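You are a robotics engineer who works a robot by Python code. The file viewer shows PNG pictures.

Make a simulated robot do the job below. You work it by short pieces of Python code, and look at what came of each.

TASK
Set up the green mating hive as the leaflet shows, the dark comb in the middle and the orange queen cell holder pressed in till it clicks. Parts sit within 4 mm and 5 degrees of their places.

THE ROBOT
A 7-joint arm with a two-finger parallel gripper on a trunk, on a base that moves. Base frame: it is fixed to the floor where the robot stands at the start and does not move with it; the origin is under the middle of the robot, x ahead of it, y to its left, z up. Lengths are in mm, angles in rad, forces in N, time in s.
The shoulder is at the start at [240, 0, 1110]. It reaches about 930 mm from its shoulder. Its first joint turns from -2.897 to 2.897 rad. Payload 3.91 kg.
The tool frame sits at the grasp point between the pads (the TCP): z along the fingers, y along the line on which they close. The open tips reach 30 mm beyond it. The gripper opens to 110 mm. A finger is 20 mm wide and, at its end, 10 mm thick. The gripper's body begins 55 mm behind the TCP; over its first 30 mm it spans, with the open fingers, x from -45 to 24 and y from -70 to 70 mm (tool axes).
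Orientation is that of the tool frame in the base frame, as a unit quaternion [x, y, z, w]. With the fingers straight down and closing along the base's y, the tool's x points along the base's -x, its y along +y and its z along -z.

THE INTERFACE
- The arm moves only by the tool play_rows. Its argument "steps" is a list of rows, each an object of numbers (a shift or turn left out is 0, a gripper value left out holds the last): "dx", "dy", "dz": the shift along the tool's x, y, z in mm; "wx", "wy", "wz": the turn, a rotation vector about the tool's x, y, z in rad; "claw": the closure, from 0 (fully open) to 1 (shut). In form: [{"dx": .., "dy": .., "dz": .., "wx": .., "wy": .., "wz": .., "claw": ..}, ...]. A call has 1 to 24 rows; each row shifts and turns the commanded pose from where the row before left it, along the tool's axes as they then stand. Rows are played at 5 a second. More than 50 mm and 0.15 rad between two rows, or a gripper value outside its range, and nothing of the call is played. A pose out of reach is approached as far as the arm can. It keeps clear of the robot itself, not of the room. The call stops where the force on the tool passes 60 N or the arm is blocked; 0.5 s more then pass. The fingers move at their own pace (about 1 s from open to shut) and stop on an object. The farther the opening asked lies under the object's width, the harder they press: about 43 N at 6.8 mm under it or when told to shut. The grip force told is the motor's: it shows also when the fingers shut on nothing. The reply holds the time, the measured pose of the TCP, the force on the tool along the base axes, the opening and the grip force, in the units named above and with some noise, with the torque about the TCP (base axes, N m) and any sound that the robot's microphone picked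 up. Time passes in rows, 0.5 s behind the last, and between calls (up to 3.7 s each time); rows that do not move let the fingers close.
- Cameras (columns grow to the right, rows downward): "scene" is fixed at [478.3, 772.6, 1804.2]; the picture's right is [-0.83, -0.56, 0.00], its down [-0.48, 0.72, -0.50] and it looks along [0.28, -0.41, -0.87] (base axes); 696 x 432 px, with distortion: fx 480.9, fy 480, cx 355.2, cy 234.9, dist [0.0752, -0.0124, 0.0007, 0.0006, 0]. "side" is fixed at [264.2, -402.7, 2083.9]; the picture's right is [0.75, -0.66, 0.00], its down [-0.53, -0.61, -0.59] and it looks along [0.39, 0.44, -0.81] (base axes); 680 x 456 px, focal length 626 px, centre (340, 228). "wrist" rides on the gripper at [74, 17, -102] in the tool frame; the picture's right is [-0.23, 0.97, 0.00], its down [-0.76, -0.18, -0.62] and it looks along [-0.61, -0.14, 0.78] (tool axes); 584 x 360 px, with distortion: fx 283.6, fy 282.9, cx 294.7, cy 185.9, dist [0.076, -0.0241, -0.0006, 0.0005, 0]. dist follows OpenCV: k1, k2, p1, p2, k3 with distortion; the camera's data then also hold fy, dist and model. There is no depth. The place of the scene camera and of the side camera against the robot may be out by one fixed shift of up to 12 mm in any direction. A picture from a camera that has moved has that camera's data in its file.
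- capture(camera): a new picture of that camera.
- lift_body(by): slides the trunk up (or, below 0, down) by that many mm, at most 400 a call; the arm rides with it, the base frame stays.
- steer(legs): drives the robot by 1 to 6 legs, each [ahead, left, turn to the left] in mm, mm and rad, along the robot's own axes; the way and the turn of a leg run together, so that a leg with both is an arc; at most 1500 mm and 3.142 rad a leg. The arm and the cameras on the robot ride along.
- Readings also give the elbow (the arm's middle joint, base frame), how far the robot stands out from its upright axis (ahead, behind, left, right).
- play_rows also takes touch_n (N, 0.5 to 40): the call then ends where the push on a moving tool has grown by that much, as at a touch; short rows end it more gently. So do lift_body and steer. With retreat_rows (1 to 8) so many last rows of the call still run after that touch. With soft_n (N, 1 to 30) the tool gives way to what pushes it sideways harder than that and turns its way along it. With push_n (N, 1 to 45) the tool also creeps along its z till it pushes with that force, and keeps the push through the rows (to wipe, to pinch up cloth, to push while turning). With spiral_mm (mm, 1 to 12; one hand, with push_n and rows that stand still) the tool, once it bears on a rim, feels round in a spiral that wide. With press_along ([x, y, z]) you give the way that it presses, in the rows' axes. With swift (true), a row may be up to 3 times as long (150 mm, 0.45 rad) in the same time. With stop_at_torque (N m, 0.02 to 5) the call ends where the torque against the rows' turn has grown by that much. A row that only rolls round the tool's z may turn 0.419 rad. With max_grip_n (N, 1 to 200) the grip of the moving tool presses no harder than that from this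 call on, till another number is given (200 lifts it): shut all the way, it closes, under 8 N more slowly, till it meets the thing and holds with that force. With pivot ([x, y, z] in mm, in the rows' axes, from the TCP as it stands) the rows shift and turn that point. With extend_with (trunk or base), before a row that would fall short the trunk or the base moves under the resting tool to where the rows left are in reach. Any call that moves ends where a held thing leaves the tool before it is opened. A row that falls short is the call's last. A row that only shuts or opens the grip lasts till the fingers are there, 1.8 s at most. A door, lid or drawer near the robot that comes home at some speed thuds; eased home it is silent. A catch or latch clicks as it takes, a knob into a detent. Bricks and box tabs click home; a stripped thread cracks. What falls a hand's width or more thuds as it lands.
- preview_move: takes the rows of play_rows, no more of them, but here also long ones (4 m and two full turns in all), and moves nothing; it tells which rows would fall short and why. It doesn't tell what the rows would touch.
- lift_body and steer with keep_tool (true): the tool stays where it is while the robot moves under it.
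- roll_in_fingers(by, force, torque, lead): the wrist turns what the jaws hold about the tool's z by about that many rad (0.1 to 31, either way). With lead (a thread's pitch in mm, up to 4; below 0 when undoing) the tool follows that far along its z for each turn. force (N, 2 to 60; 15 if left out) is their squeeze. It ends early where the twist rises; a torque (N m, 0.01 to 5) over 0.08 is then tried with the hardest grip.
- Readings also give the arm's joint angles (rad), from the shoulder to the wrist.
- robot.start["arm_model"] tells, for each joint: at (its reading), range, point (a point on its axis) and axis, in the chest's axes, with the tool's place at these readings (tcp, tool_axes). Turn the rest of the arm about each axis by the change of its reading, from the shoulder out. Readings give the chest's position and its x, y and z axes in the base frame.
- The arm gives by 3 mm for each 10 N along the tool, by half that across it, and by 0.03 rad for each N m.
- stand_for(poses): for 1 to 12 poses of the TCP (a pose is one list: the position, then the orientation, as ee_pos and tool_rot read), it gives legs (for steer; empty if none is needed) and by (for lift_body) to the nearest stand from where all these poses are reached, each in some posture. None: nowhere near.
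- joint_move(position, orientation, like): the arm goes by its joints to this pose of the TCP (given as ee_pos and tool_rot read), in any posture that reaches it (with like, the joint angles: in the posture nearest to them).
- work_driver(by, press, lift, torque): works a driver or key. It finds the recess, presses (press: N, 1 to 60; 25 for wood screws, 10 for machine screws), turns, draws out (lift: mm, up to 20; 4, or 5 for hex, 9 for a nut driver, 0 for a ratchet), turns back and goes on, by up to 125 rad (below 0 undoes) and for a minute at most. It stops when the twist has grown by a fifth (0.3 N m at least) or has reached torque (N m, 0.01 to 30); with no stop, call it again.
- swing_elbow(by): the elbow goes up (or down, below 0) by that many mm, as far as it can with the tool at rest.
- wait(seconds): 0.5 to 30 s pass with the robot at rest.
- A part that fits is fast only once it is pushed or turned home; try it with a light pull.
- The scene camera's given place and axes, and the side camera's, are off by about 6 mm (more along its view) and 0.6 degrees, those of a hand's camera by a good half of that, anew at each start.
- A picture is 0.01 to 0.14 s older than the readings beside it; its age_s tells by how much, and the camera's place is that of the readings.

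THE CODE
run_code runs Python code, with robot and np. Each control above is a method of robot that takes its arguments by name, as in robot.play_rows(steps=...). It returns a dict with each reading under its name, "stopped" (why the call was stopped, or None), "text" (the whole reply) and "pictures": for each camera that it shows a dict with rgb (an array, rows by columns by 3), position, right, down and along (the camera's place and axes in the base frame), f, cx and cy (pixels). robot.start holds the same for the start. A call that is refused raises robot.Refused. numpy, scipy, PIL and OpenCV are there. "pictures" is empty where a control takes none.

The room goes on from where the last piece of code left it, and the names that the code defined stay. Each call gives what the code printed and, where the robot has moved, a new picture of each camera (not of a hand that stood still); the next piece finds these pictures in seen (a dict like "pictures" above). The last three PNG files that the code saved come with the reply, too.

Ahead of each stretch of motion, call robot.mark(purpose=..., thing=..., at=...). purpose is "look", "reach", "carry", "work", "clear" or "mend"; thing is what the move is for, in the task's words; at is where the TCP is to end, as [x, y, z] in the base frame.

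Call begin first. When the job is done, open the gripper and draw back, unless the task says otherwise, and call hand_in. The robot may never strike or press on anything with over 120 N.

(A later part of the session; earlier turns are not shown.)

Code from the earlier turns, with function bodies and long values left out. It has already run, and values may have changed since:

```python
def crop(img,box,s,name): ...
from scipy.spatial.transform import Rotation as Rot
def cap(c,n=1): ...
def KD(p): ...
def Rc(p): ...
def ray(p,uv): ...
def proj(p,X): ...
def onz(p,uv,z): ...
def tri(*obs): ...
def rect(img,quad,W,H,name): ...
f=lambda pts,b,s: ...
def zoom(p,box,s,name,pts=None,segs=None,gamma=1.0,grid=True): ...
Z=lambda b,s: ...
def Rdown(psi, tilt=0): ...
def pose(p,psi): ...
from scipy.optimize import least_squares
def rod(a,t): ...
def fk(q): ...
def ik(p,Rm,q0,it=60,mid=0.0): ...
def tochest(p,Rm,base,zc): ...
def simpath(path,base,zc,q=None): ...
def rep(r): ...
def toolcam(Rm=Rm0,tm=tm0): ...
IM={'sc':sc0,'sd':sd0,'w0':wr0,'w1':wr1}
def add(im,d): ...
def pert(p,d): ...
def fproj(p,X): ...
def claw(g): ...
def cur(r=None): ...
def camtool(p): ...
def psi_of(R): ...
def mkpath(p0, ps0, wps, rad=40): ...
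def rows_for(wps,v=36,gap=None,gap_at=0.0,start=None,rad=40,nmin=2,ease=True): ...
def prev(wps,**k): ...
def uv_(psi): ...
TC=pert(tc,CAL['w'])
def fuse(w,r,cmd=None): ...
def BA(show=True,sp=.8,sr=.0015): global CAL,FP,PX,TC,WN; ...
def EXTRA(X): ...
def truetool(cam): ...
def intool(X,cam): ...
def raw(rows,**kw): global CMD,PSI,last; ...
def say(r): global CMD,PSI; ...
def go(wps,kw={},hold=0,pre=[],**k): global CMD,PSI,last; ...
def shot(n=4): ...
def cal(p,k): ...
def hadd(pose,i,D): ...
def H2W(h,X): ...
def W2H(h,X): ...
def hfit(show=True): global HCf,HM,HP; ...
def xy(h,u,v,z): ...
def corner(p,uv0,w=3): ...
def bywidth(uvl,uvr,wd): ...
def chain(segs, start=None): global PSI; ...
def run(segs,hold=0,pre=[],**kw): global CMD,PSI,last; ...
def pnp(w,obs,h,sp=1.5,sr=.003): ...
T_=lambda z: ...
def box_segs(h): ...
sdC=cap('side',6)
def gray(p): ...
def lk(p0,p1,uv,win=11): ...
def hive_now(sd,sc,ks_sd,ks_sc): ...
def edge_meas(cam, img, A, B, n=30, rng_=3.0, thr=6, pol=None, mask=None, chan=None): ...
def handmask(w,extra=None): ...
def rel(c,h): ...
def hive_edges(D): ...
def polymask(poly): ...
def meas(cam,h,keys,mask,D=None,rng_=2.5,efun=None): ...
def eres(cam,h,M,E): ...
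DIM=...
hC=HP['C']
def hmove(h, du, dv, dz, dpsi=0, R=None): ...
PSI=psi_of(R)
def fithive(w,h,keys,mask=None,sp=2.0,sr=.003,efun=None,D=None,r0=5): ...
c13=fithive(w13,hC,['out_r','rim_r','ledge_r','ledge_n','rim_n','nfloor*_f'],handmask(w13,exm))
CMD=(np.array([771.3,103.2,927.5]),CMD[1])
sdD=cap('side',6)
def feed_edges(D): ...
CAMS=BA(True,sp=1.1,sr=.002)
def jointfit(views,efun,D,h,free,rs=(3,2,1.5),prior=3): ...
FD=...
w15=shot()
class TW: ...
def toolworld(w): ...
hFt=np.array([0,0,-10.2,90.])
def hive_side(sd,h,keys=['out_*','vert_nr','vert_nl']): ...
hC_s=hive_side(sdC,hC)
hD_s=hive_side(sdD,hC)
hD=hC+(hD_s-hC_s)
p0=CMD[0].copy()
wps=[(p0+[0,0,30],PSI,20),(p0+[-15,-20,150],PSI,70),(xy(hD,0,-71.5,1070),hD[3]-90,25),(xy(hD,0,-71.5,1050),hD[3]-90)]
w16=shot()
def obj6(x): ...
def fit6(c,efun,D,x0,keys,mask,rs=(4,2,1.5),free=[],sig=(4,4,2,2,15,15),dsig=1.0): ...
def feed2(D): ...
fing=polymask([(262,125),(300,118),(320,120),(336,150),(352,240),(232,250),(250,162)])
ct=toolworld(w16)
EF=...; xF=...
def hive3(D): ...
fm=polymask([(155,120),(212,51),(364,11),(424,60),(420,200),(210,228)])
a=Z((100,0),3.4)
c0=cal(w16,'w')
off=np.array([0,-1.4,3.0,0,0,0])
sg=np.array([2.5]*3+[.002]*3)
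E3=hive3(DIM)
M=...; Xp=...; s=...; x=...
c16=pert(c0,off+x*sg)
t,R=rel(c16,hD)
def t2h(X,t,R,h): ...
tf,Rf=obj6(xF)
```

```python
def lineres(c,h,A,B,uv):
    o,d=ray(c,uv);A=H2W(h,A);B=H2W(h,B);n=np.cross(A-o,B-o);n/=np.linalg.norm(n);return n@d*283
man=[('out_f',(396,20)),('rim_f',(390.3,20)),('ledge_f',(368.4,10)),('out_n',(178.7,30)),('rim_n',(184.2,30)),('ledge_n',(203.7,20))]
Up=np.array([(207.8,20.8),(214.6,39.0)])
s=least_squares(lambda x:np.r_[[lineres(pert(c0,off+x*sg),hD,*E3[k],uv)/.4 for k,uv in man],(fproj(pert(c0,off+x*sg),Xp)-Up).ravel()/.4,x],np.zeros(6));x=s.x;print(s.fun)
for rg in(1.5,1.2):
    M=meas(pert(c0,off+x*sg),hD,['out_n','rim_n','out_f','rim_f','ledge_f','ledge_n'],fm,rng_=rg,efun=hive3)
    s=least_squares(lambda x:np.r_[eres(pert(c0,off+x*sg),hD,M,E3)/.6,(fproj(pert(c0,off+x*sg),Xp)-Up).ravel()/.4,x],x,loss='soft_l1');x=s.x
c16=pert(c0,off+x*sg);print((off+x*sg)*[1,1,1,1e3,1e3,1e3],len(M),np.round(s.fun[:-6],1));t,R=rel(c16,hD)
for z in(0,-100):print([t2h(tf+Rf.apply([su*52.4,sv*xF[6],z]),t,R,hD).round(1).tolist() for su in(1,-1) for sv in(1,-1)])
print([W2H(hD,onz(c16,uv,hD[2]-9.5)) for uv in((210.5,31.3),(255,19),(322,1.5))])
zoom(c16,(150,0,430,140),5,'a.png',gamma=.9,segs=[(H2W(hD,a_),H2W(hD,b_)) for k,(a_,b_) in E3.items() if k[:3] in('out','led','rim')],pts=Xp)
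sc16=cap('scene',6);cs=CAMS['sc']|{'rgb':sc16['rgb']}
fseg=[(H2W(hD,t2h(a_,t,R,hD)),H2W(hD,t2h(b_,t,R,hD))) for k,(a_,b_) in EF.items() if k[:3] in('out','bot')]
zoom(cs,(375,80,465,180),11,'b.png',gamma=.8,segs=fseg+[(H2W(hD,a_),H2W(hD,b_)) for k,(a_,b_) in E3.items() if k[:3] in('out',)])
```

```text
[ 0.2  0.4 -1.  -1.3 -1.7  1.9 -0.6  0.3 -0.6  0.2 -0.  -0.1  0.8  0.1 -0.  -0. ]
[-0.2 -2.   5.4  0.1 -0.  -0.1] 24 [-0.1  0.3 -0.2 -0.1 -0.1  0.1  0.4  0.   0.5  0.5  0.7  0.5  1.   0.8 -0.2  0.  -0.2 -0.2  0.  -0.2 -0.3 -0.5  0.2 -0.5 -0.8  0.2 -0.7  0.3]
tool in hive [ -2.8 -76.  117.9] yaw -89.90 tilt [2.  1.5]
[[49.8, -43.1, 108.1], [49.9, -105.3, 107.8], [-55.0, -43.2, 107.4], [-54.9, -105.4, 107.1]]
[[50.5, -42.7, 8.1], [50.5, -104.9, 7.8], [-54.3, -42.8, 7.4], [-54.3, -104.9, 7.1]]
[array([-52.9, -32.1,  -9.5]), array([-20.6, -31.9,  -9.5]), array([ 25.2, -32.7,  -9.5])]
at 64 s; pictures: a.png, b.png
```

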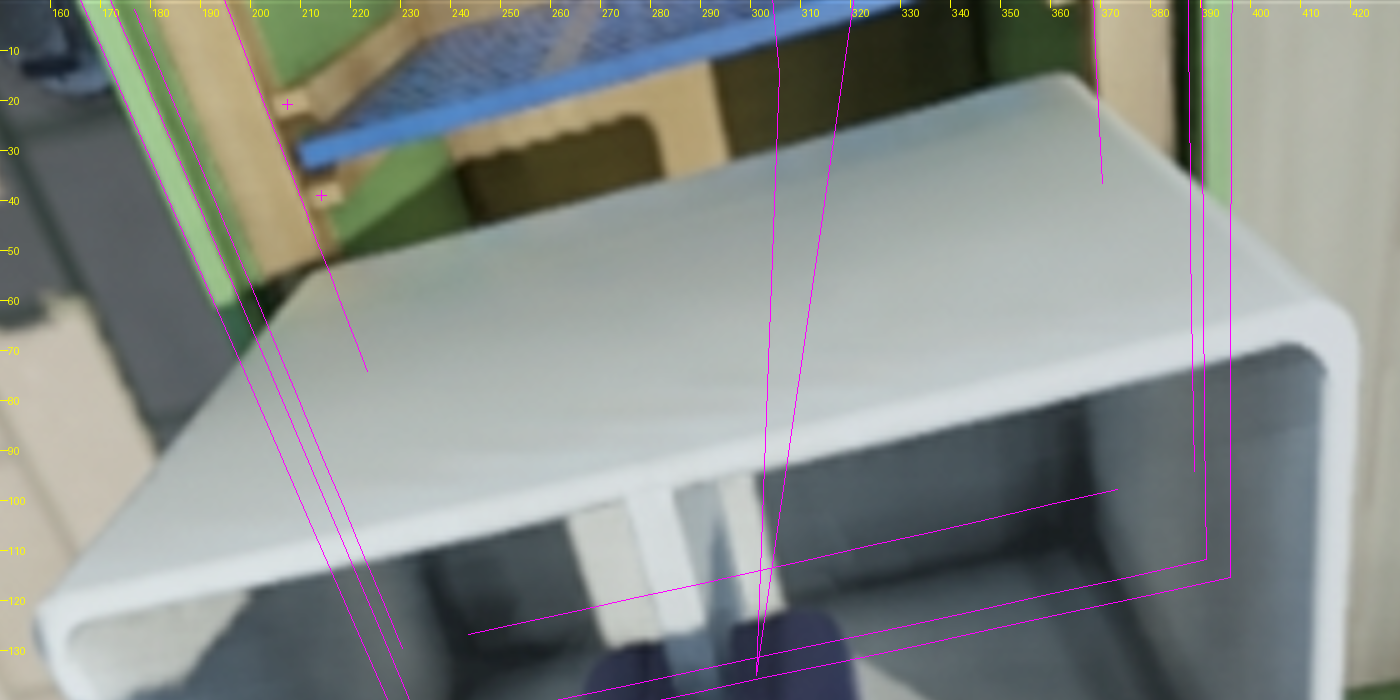

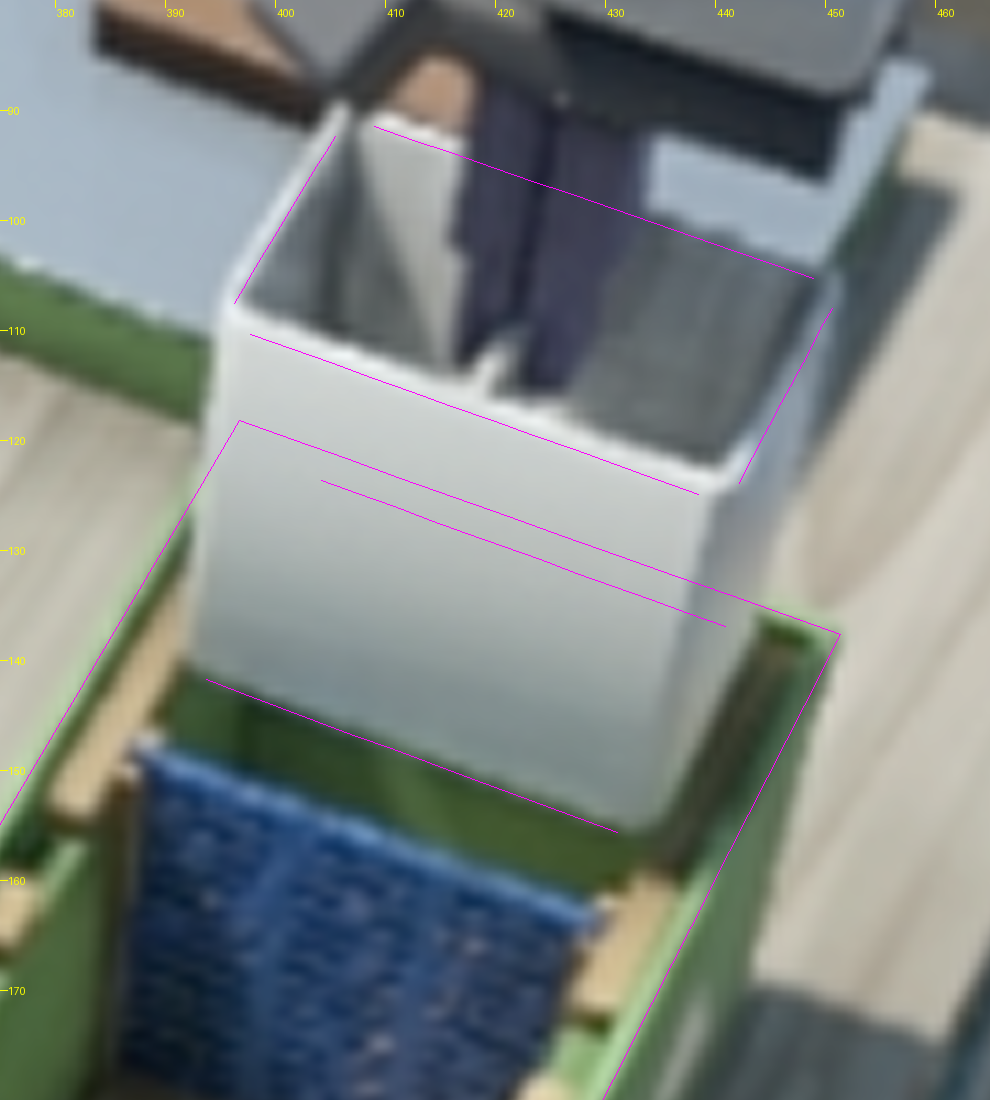

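```python
CMD=(CMD[0]+[-1.2,-3.5,0],R);PSI=psi_of(R)
rows=[hmove(hD,1.1,1.4,-3),hmove(hD,1.0,1.3,-3)]+[hmove(hD,0,0,-s) for s in [3,3,2.5,2.5,3,4,20,25,25,20,5,3,2,2,1.5,1.5,1.5,1.5]]
raw(rows,touch_n=5)
w17=shot()
zoom(cal(w17,'w'),(100,0,500,260),3.4,'a.png',gamma=.8)
```

```text
stopped: stopped in row 8: the force on the tool changed by as much as was asked; the commanded pose now lies on the row's line, as far along as the tool got | aim [777.3  61.7 918. ] -81.9 | ee [ 777.9   63.9 1033.3] rot err [ 1.3 -0.8 -0.6]
  F [0.1, -0.1, 0.9] T [0.02, 0.0, -0.01] gap 2.9 43.0 q [1.585, 1.752, -1.279, 2.222, -1.248, 1.684, -1.03] t 65.7
  > stopped in row 8: the force on the tool changed by as much as was asked; the commanded pose now lies on the row's line, as far along as the tool got
at 66 s; pictures: scene, wrist, side, a.png
```

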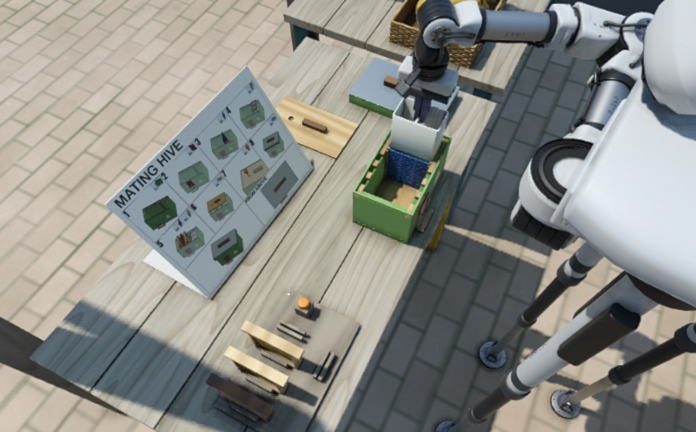

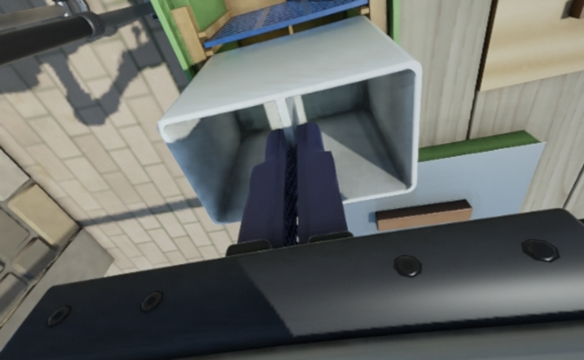

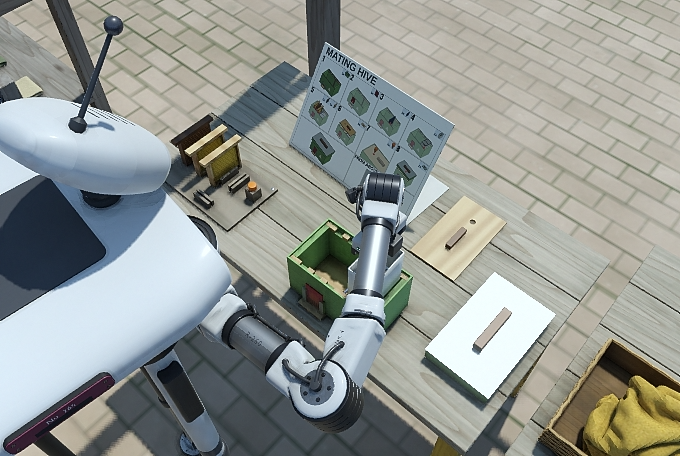

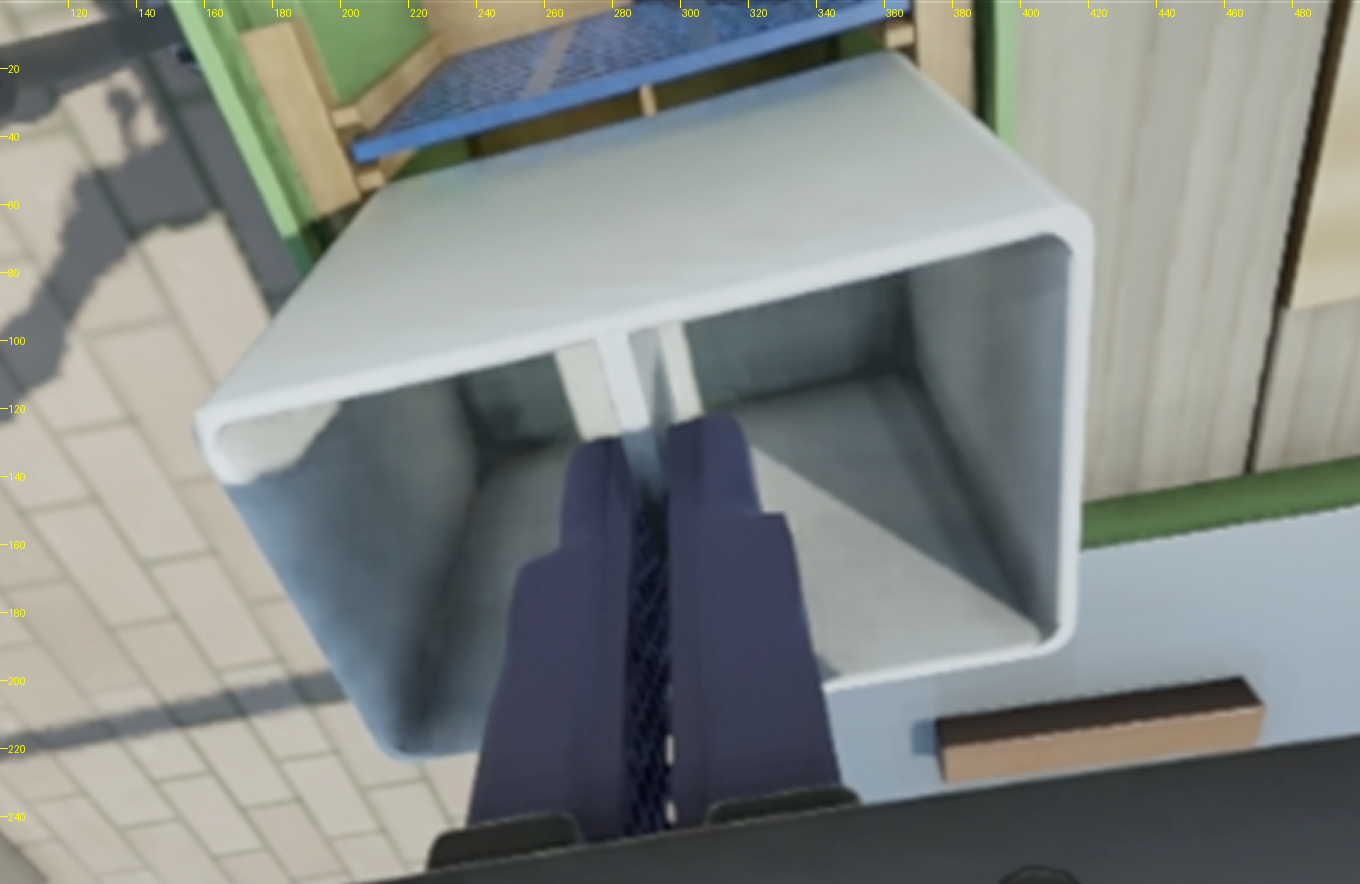

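```python
zoom(w17,(165,0,255,80),14,'b.png',gamma=1)
zoom(w17,(325,0,410,60),14,'c.png',gamma=1)
c0=cal(w17,'w');a=Z((100,0),3.4)
Xp=H2W(hD,[[-52,-25.9,-8.5],[-52,-37.0,-8.5],[52,-37,-8.5]]);Up=np.array([a(346,116),a(371,176),a(899,34)])
man=[('out_f',a(1014,60)),('rim_f',a(995,60)),('ledge_f',a(917,20)),('out_n',a(224,115))]
s=least_squares(lambda x:np.r_[[lineres(pert(c0,off+x*sg),hD,*E3[k],uv)/.4 for k,uv in man],(fproj(pert(c0,off+x*sg),Xp)-Up).ravel()/.4,x],np.zeros(6));x=s.x;print(s.fun)
for rg in(1.5,1.2):
    M=meas(pert(c0,off+x*sg),hD,['out_n','rim_n','out_f','rim_f','ledge_f','ledge_n'],fm,rng_=rg,efun=hive3)
    s=least_squares(lambda x:np.r_[eres(pert(c0,off+x*sg),hD,M,E3)/.6,(fproj(pert(c0,off+x*sg),Xp)-Up).ravel()/.4,x],x,loss='soft_l1');x=s.x
c17=pert(c0,off+x*sg);print((off+x*sg)*[1,1,1,1e3,1e3,1e3],len(M),np.round(s.fun[:-6],1));t,R=rel(c17,hD)
xF2,EF2=fit6(toolworld(w17),feed_edges,FD|{'H':-100},xF[:6],['out_r','out_f','out_n','in_l','in_f','bot_l'],fing,free=['q','t'],sig=(4,4,1,2,10,10),rs=(2,1.5))
tf,Rf=obj6(xF2)
for z in(0,-100):print([t2h(tf+Rf.apply([su*52.4,sv*xF2[6],z]),t,R,hD).round(1).tolist() for su in(1,-1) for sv in(1,-1)])
```

```text
[-0.5  0.8  0.8 -2.2 -1.  -0.6 -0.9  1.4  1.1  0.  -0.6  0.4  0.4  0.2  0.2 -0.1]
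[-1.5 -0.9  4.9  0.1  0.2 -0.2] 24 [-0.2 -0.3  0.  -0.3  0.3  0.8  0.7  0.5  0.7  0.7  0.7  0.8  0.3  0.  -0.2 -0.2 -0.2 -0.3 -0.2  0.2 -0.8  0.  -0.3 -0.7 -2.4 -0.3 -2.2  1.9  1.7
  0.1]
tool in hive [ -0.3 -71.8 102.1] yaw -89.97 tilt [3.2 1.8]
fit6 [-1.75, 0.2, -10.31, 89.98, 4.78, 2.96, 31.06, 2.43] 58 {'bot_l': -0.0, 'in_f': 0.0, 'in_l': -0.1, 'out_f': -0.0, 'out_n': -0.0, 'out_r': 0.0}
[[52.3, -38.9, 92.4], [52.3, -101.0, 92.1], [-52.5, -39.0, 91.5], [-52.5, -101.1, 91.2]]
[[53.1, -38.4, -7.6], [53.1, -100.6, -7.9], [-51.7, -38.5, -8.5], [-51.6, -100.6, -8.8]]
at 66 s; pictures: b.png, c.png
```

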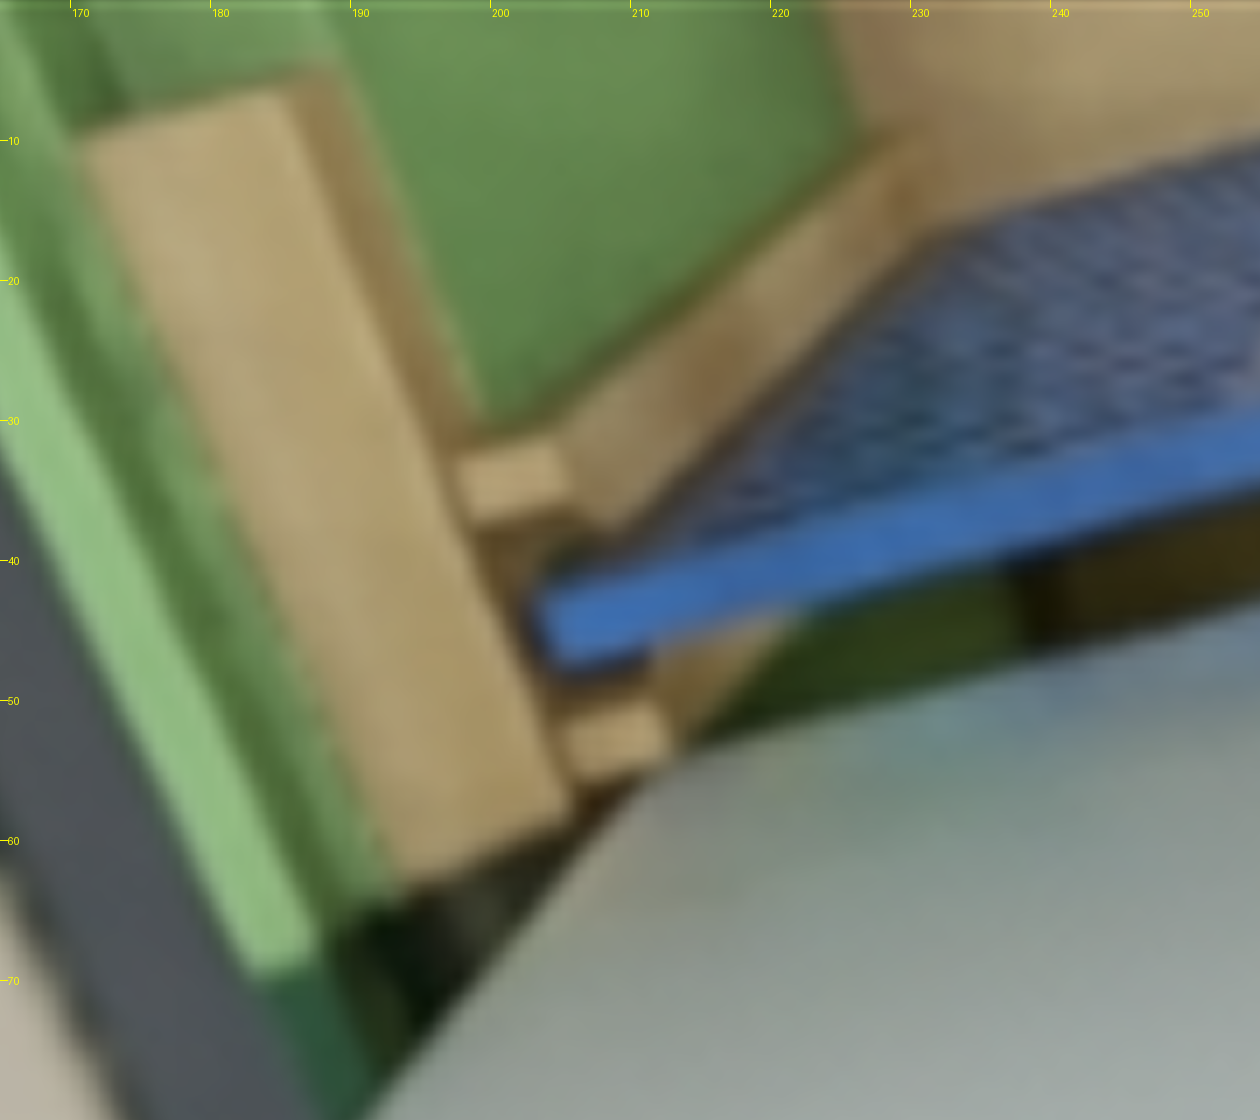

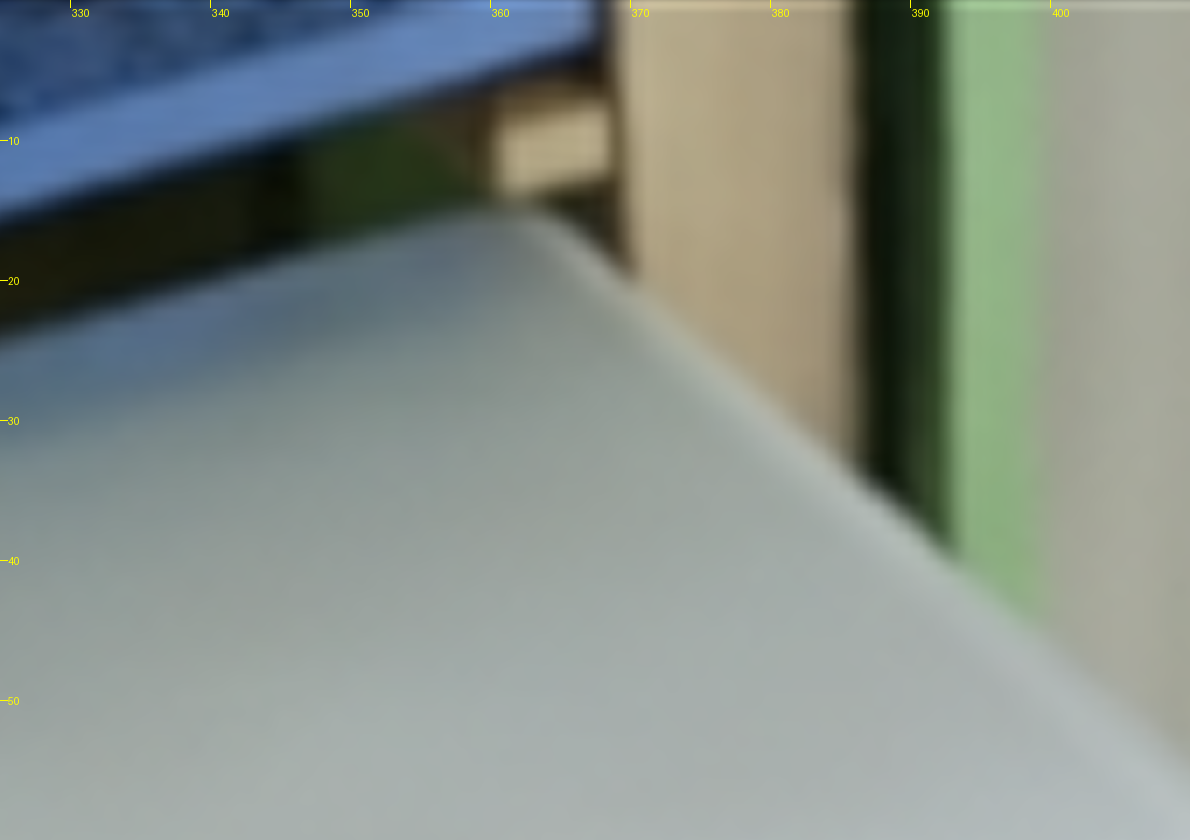

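```python
CMD=(CMD[0],R);PSI=psi_of(R)
rows=[hmove(hD,-.3,-1.7,.6),hmove(hD,0,0,-1)]+[hmove(hD,0,0,-s) for s in [2,3,4,20,25,25,20,4,3,2,2,1.5,1.5,1.5]]
raw(rows,touch_n=5)
w17=shot()
zoom(cal(w17,'w'),(100,0,500,260),3.4,'a.png',gamma=.8)
```

```text
stopped: stopped in row 14: the force on the tool changed by as much as was asked; the commanded pose now lies on the row's line, as far along as the tool got | aim [777.8  62.2 918.4] -82.0 | ee [778.4  62.4 927.5] rot err [-4.9 -0.1  2.1]
  F [-0.6, 0.0, -0.1] T [-0.02, -0.01, -0.02] gap 2.9 42.9 q [1.587, 1.634, -1.539, 2.286, -1.508, 1.555, -1.012] t 71.9
  > stopped in row 14: the force on the tool changed by as much as was asked; the commanded pose now lies on the row's line, as far along as the tool got
at 72 s; pictures: scene, wrist, side, a.png
```

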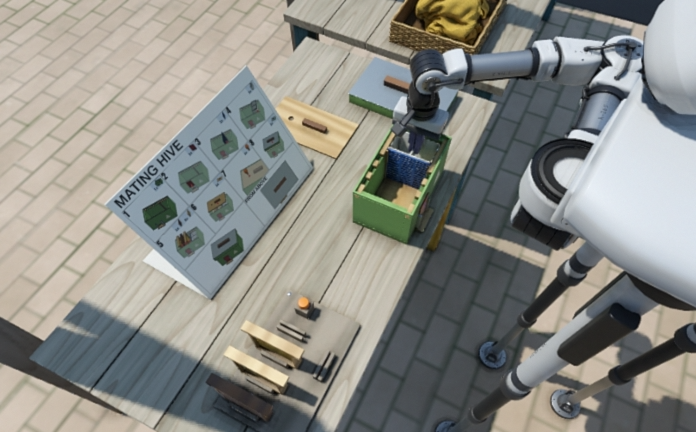

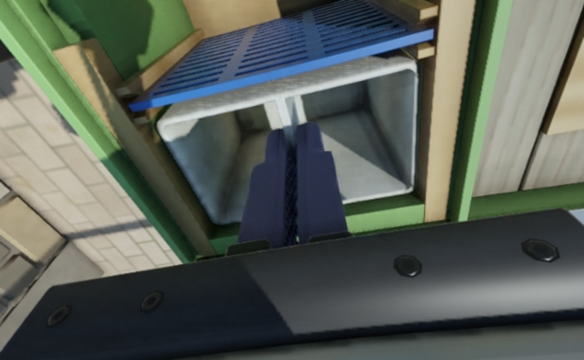

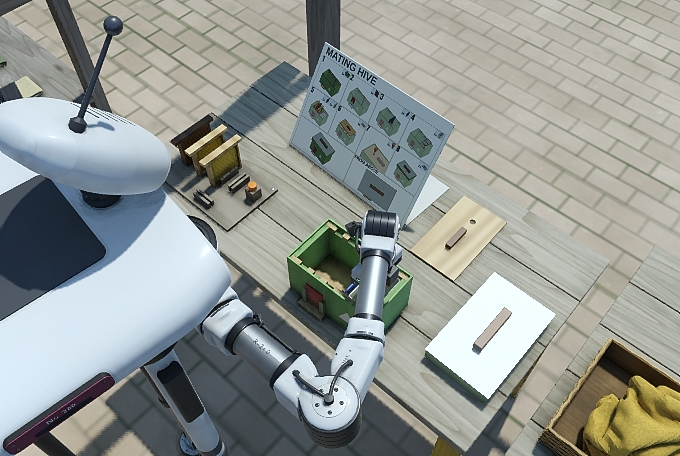

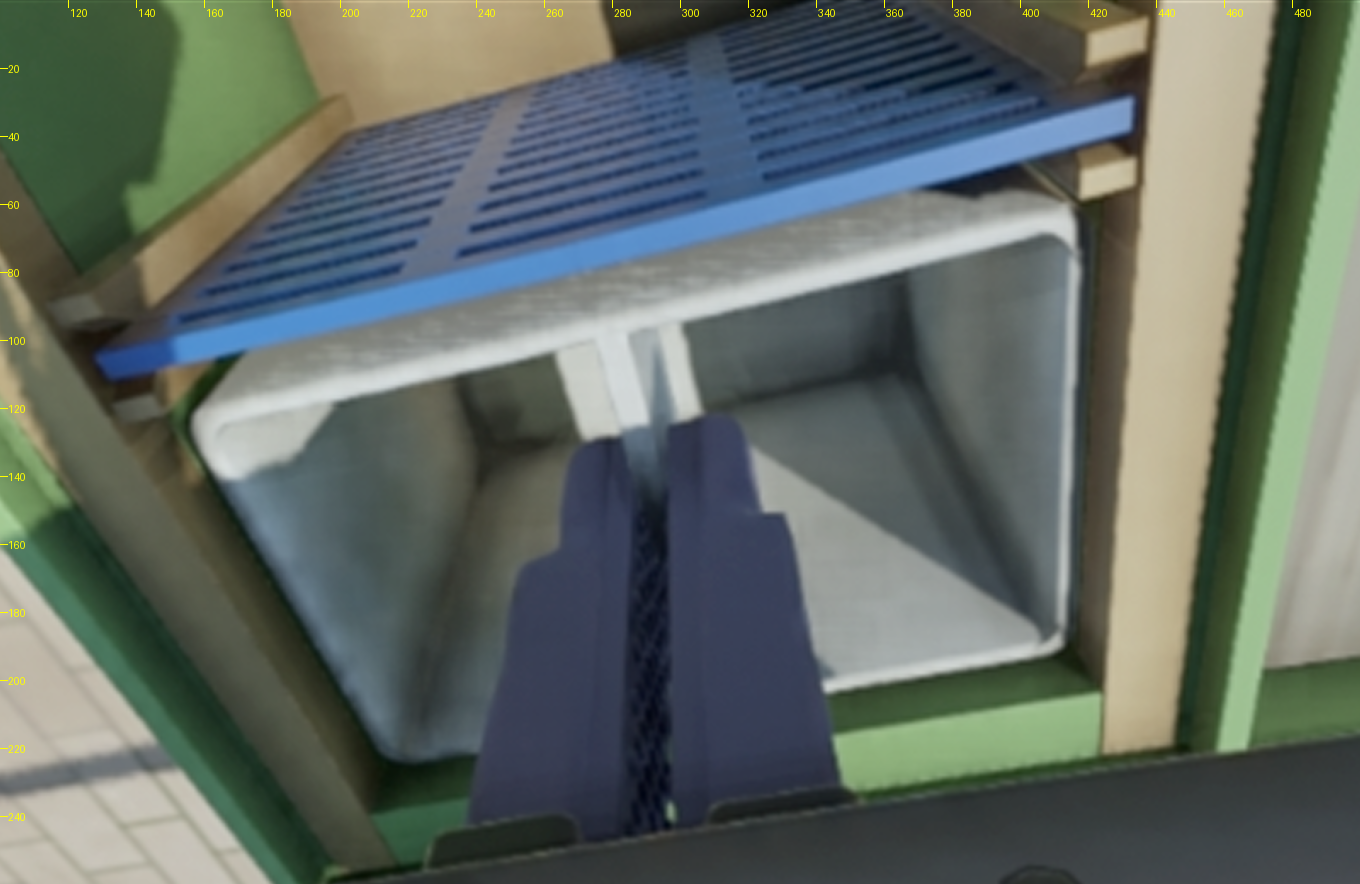

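```python
def hive4(D):
    E=hive_edges(D)
    for s,n in((1,'f'),(-1,'n')):
        E['ledge_'+n]=(np.array([s*D['ai'],-100,D['zl']]),np.array([s*D['ai'],-10,D['zl']]))
        E['out_'+n]=(np.array([s*D['a'],-118,0]),np.array([s*D['a'],0,0]));E['rim_'+n]=(np.array([s*D['ar'],-114,0]),np.array([s*D['ar'],0,0]))
    return E
c0=cal(w17,'w');a=Z((100,0),3.4);E4=hive4(DIM)
Xp=H2W(hD,[[-52,-25.9,-8.5],[-52,-37.0,-8.5],[52,-37,-8.5],[52,-25.9,-8.5],[54.4,-104,-6.7]]);Up=np.array([a(78,310),a(140,406),a(1108,177),a(1116,40),a(1101,692)])
s=least_squares(lambda x:np.r_[(fproj(pert(c0,off+x*sg),Xp)-Up).ravel()/.6,x],np.zeros(6));x=s.x
for rg in(2.5,1.5):
    M=meas(pert(c0,off+x*sg),hD,['out_n','out_f','rim_f','ledge_f','ledge_r'],handmask(w17),rng_=rg,efun=hive4)
    s=least_squares(lambda x:np.r_[eres(pert(c0,off+x*sg),hD,M,E4)/.6,(fproj(pert(c0,off+x*sg),Xp)-Up).ravel()/.8,x],x,loss='soft_l1');x=s.x
c17=pert(c0,off+x*sg);print(len(M),np.median(np.abs(s.fun)).round(2));t,R=rel(c17,hD)
for z in(0,-100):print([t2h(tf+Rf.apply([su*52.4,sv*xF2[6],z]),t,R,hD).round(1).tolist() for su in(1,-1) for sv in(1,-1)])
def onplane(c,h,uv,ax,val):
    o,d=ray(c,uv);o=W2H(h,o);d=Rot.from_euler('z',-h[3],degrees=True).apply(d);return o+d*(val-o[ax])/d[ax]
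print('rib foot',onplane(c17,hD,a(327,97),0,-54.4),onplane(c17,hD,a(345,95),0,-49.5),'wall foot',onplane(c17,hD,a(300,30),0,-54.4))
print('floor corner seen earlier',[onplane(c13,hC,Z((130,0),4)(*uv),0,54.4) for uv in((402,654),(1000,540))])
```

```text
54 0.39
tool in hive [  0.3 -73.5  -4.5] yaw -90.00 tilt [ 0.  -3.5]
[[53.0, -40.7, -14.6], [52.9, -102.8, -14.6], [-51.8, -40.7, -15.1], [-51.9, -102.8, -15.1]]
[[53.4, -40.8, -114.6], [53.4, -102.9, -114.6], [-51.4, -40.8, -115.1], [-51.4, -102.9, -115.1]]
rib foot [ -54.4  -25.1 -118.8] [ -49.5  -25.1 -114.3] wall foot [ -54.4  -14.3 -119. ]
floor corner seen earlier [array([  54.4, -104.3, -116.3]), array([  54.4,   25.6, -113.2])]
at 72 s; pictures: none, as the robot has not moved
```

```python
CB={}
for n in '123':
    ks=[k for k in PX if k.startswith('c'+n+'_')];print(n,{k:PX[k].round(1).tolist() for k in ks})
    CB[n]=np.mean([PX[k] for k in ks],0)
print(CB)
CMD=(np.array([778.0,61.5,927.3]),R)
robot.mark(purpose='clear',thing='white feeder',at=[778,62,1000])
raw([{'claw':claw(16),'dz':-.5}])
robot.mark(purpose='reach',thing='light comb',at=(CB['1']+[0,0,13]).round(1).tolist())
wps=[(CMD[0]+[0,0,78],-82,30),(np.r_[CB['1'][:2],1005],7,45),(np.r_[CB['1'][:2],962],7)]
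go(wps,v=40,gap=34,gap_at=.4)
w18=shot();sdE=cap('side',6);hE_s=hive_side(sdE,hC);hE=hC+(hE_s-hC_s);print(hE)
zoom(cal(w18,'w'),(170,0,500,240),4,'a.png',gamma=.8,pts=[PX[k] for k in PX if k[0]=='c' and k[1] in '123']+[PX['screw'],PX['orange']])
zoom(sdE,(275,205,425,355),7,'b.png',gamma=.7)
```

```text
1 {'c1_fl': [825.6, 635.2, 912.4], 'c1_fr': [827.9, 615.6, 912.8], 'c1_nl': [698.3, 619.5, 912.7], 'c1_nr': [700.8, 600.2, 912.7]}
2 {'c2_fl': [819.4, 689.7, 912.5], 'c2_fr': [821.3, 670.2, 912.7], 'c2_nl': [692.0, 673.5, 912.7], 'c2_nr': [694.4, 654.7, 912.6]}
3 {'c3_fl': [811.4, 743.5, 912.5], 'c3_fr': [813.8, 725.5, 912.6], 'c3_nl': [685.0, 727.8, 913.1], 'c3_nr': [687.6, 709.5, 912.6]}
{'1': array([763.2, 617.6, 912.6]), '2': array([756.8, 672. , 912.6]), '3': array([749.4, 726.6, 912.7])}
stopped: None | aim [778.   61.5 927.8] -82.0 | ee [778.2  61.9 926.9] rot err [ 0.8 -2.5  2.6]
  F [-0.1, -0.3, 0.5] T [0.0, -0.01, 0.03] gap 16.0 0.1 q [1.59, 1.634, -1.539, 2.288, -1.508, 1.555, -1.014] t 72.8
19 rows stopped: None | aim [763.2 617.6 962. ] 7.0 | ee [764.4 618.  961.9] rot err [ 0.2 -4.   5.9]
  F [-0.4, -0.9, -1.2] T [0.0, -0.03, -0.01] gap 33.9 0.1 q [-0.019, 1.744, -1.574, 1.768, -1.407, 1.534, -1.485] t 77.2
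[766.9 133.4 927.7   8. ]
at 77 s; pictures: scene, wrist, side, a.png, b.png
```

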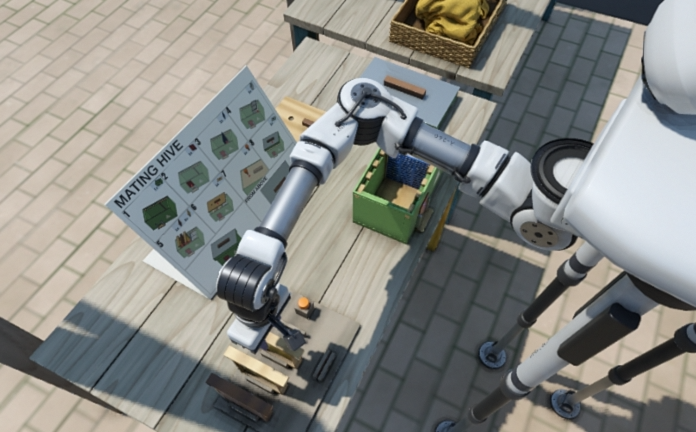

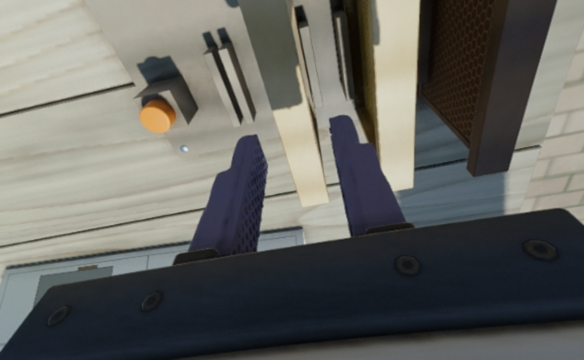

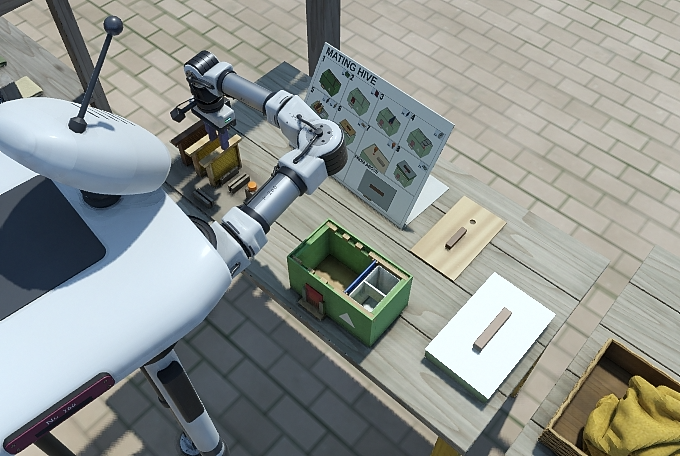

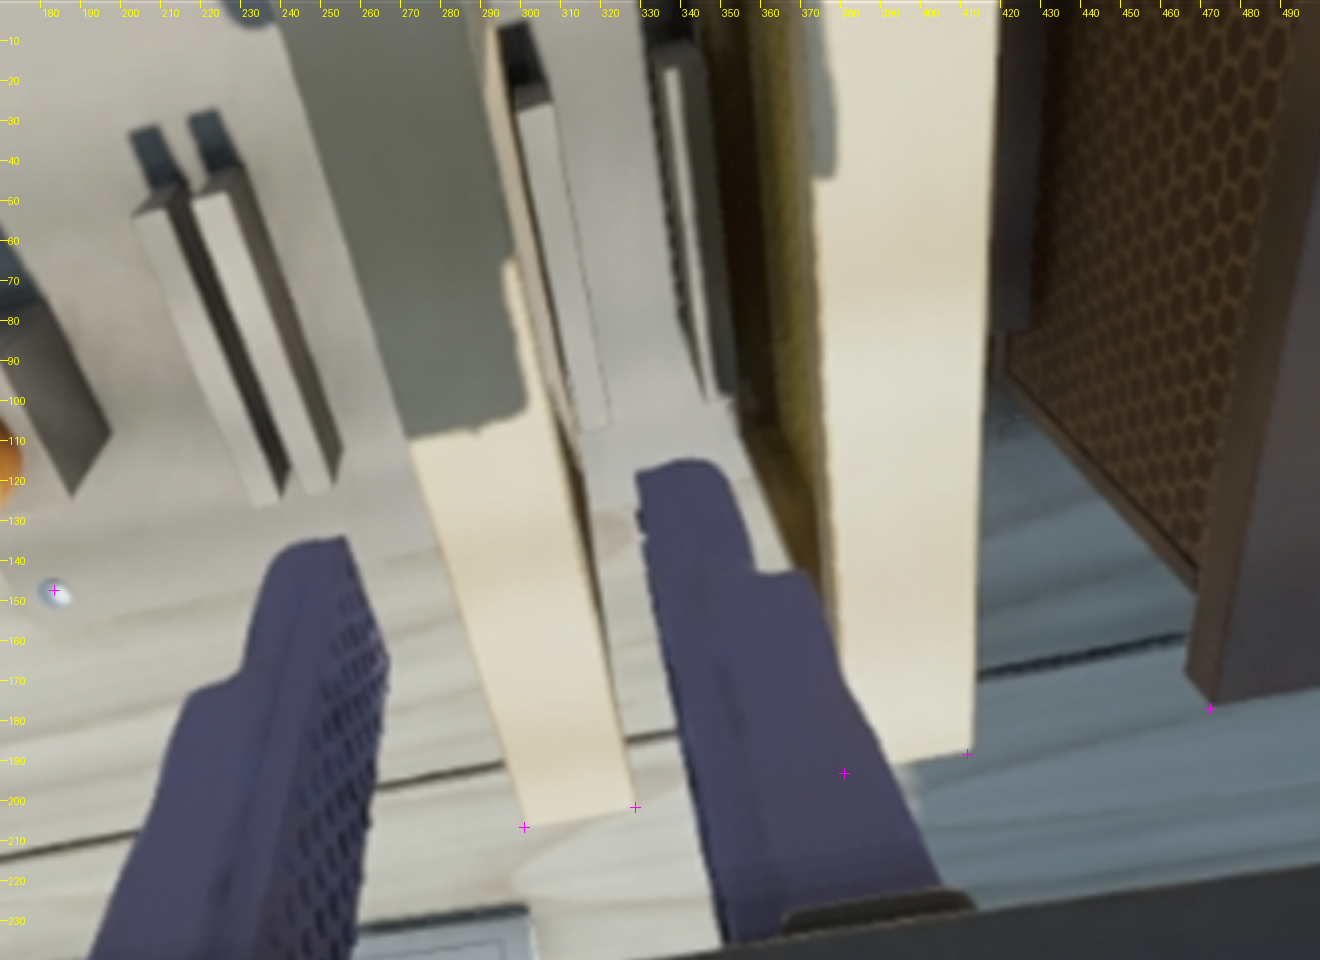

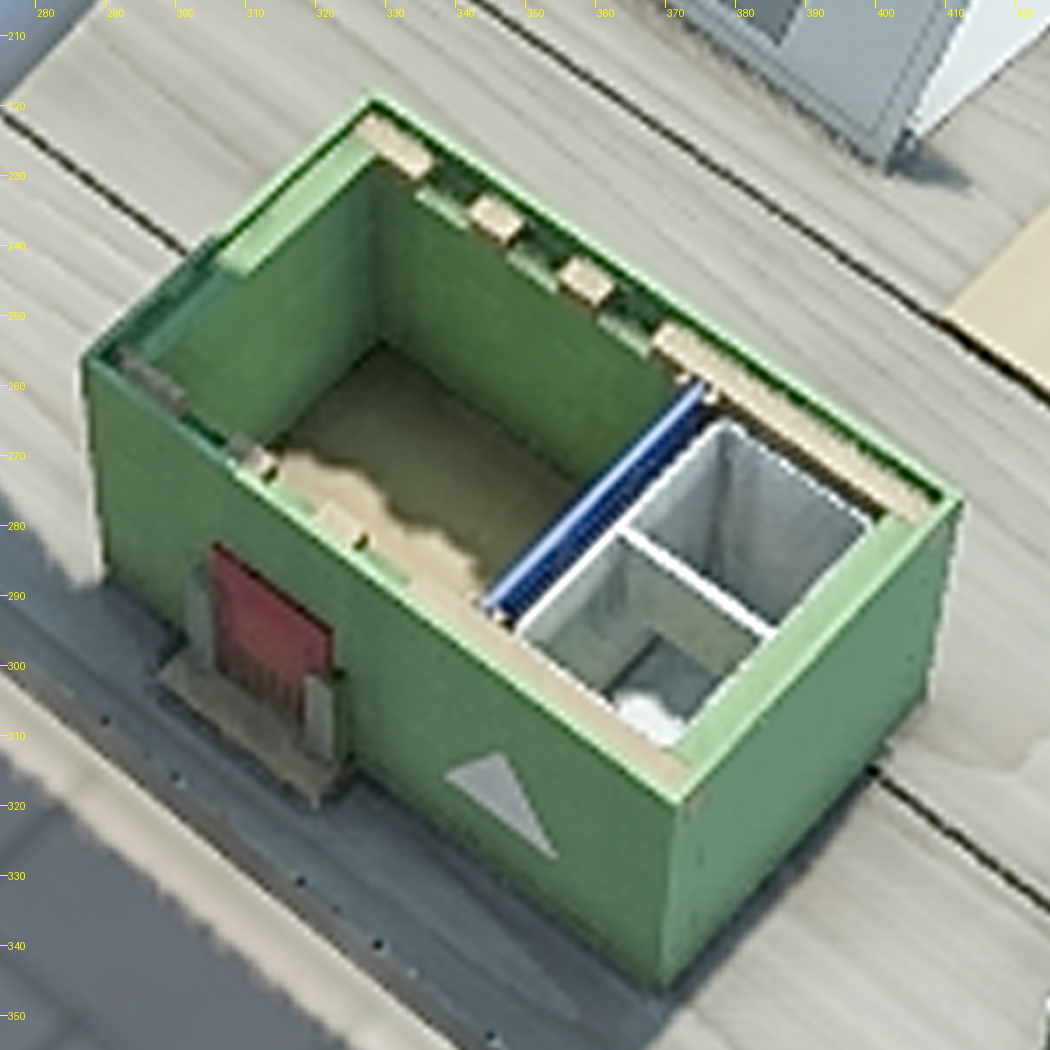

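```python
a=Z((170,0),4)
def rackcam(w,obs,sp=1.5,sr=.002):
    c0=cal(w,'w');ks=list(obs);X=np.array([PX[k] for k in ks]);U=np.array([obs[k] for k in ks]);sg=np.array([sp]*3+[sr]*3)
    s=least_squares(lambda x:np.r_[(fproj(pert(c0,x*sg),X)-U).ravel()/.5,x],np.zeros(6),loss='soft_l1',f_scale=2)
    c=pert(c0,s.x*sg);print('pnp',s.x*sg*[1,1,1,1e3,1e3,1e3],(fproj(c,X)-U).round(1).tolist());return c
def blob(w,uv,r=22):
    x0,y0=int(uv[0])-r,int(uv[1])-r;I=w['rgb'][y0:y0+2*r,x0:x0+2*r].astype(int);m=(I[...,0]-I[...,2]>70)&(I[...,1]>135);yy,xx=np.nonzero(m);return (xx.mean()+x0,yy.mean()+y0)
IM['w18']=w18
add('w18',{'c1_fr':a(527,826),'c1_fl':a(637,805),'c2_fl':a(972,750),'c3_fr':a(1214,706),'screw':a(56,593),'c3_fl':corner(w18,(506,171))})
CAMS=BA(False,sp=1.1,sr=.002);c18=CAMS['w18']
K1=intool([PX['c1_'+k] for k in('fl','fr','nl','nr')],c18);print(K1,K1.mean(0),truetool(c18)[0],truetool(c18)[1].apply([0,0,1])*1e3)
m=K1.mean(0);yaw=np.arctan2((K1[2]+K1[3]-K1[0]-K1[1])[1],(K1[2]+K1[3]-K1[0]-K1[1])[0]);print(yaw)
dz=m[2]-13.5
assert abs(m[0])<4 and abs(m[1])<4
raw([{'dx':m[0]*f_,'dy':m[1]*f_,'dz':dz*f_,'wz':yaw*f_} for f_ in(.27,.4,.26,.07)]+[{'claw':1.0}],max_grip_n=35)
w19=shot()
zoom(cal(w19,'w'),(170,0,500,240),4,'a.png',gamma=.8,pts=[PX[k] for k in PX if k[0]=='c' and k[1] in '123']+[PX['screw'],PX['orange']])
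```

```text
[[-62.    9.3  49.9]
 [-61.9 -10.3  49.4]
 [ 66.1   9.6  49.1]
 [ 66.1  -9.8  49.1]] [ 2.1 -0.3 49.4] [764.8 618.1 962. ] [    3.8     1.4 -1000. ]
0.003075448990373695
stopped: None | aim [761.1 617.1 926.1] 6.8 | ee [762.8 617.9 926.2] rot err [-1.8 -4.1 -3. ]
  F [0.0, 0.2, 0.2] T [0.0, 0.03, 0.01] gap 18.6 33.7 q [-0.021, 1.702, -1.628, 1.784, -1.459, 1.489, -1.463] t 79.2
at 79 s; pictures: scene, wrist, side, a.png
```

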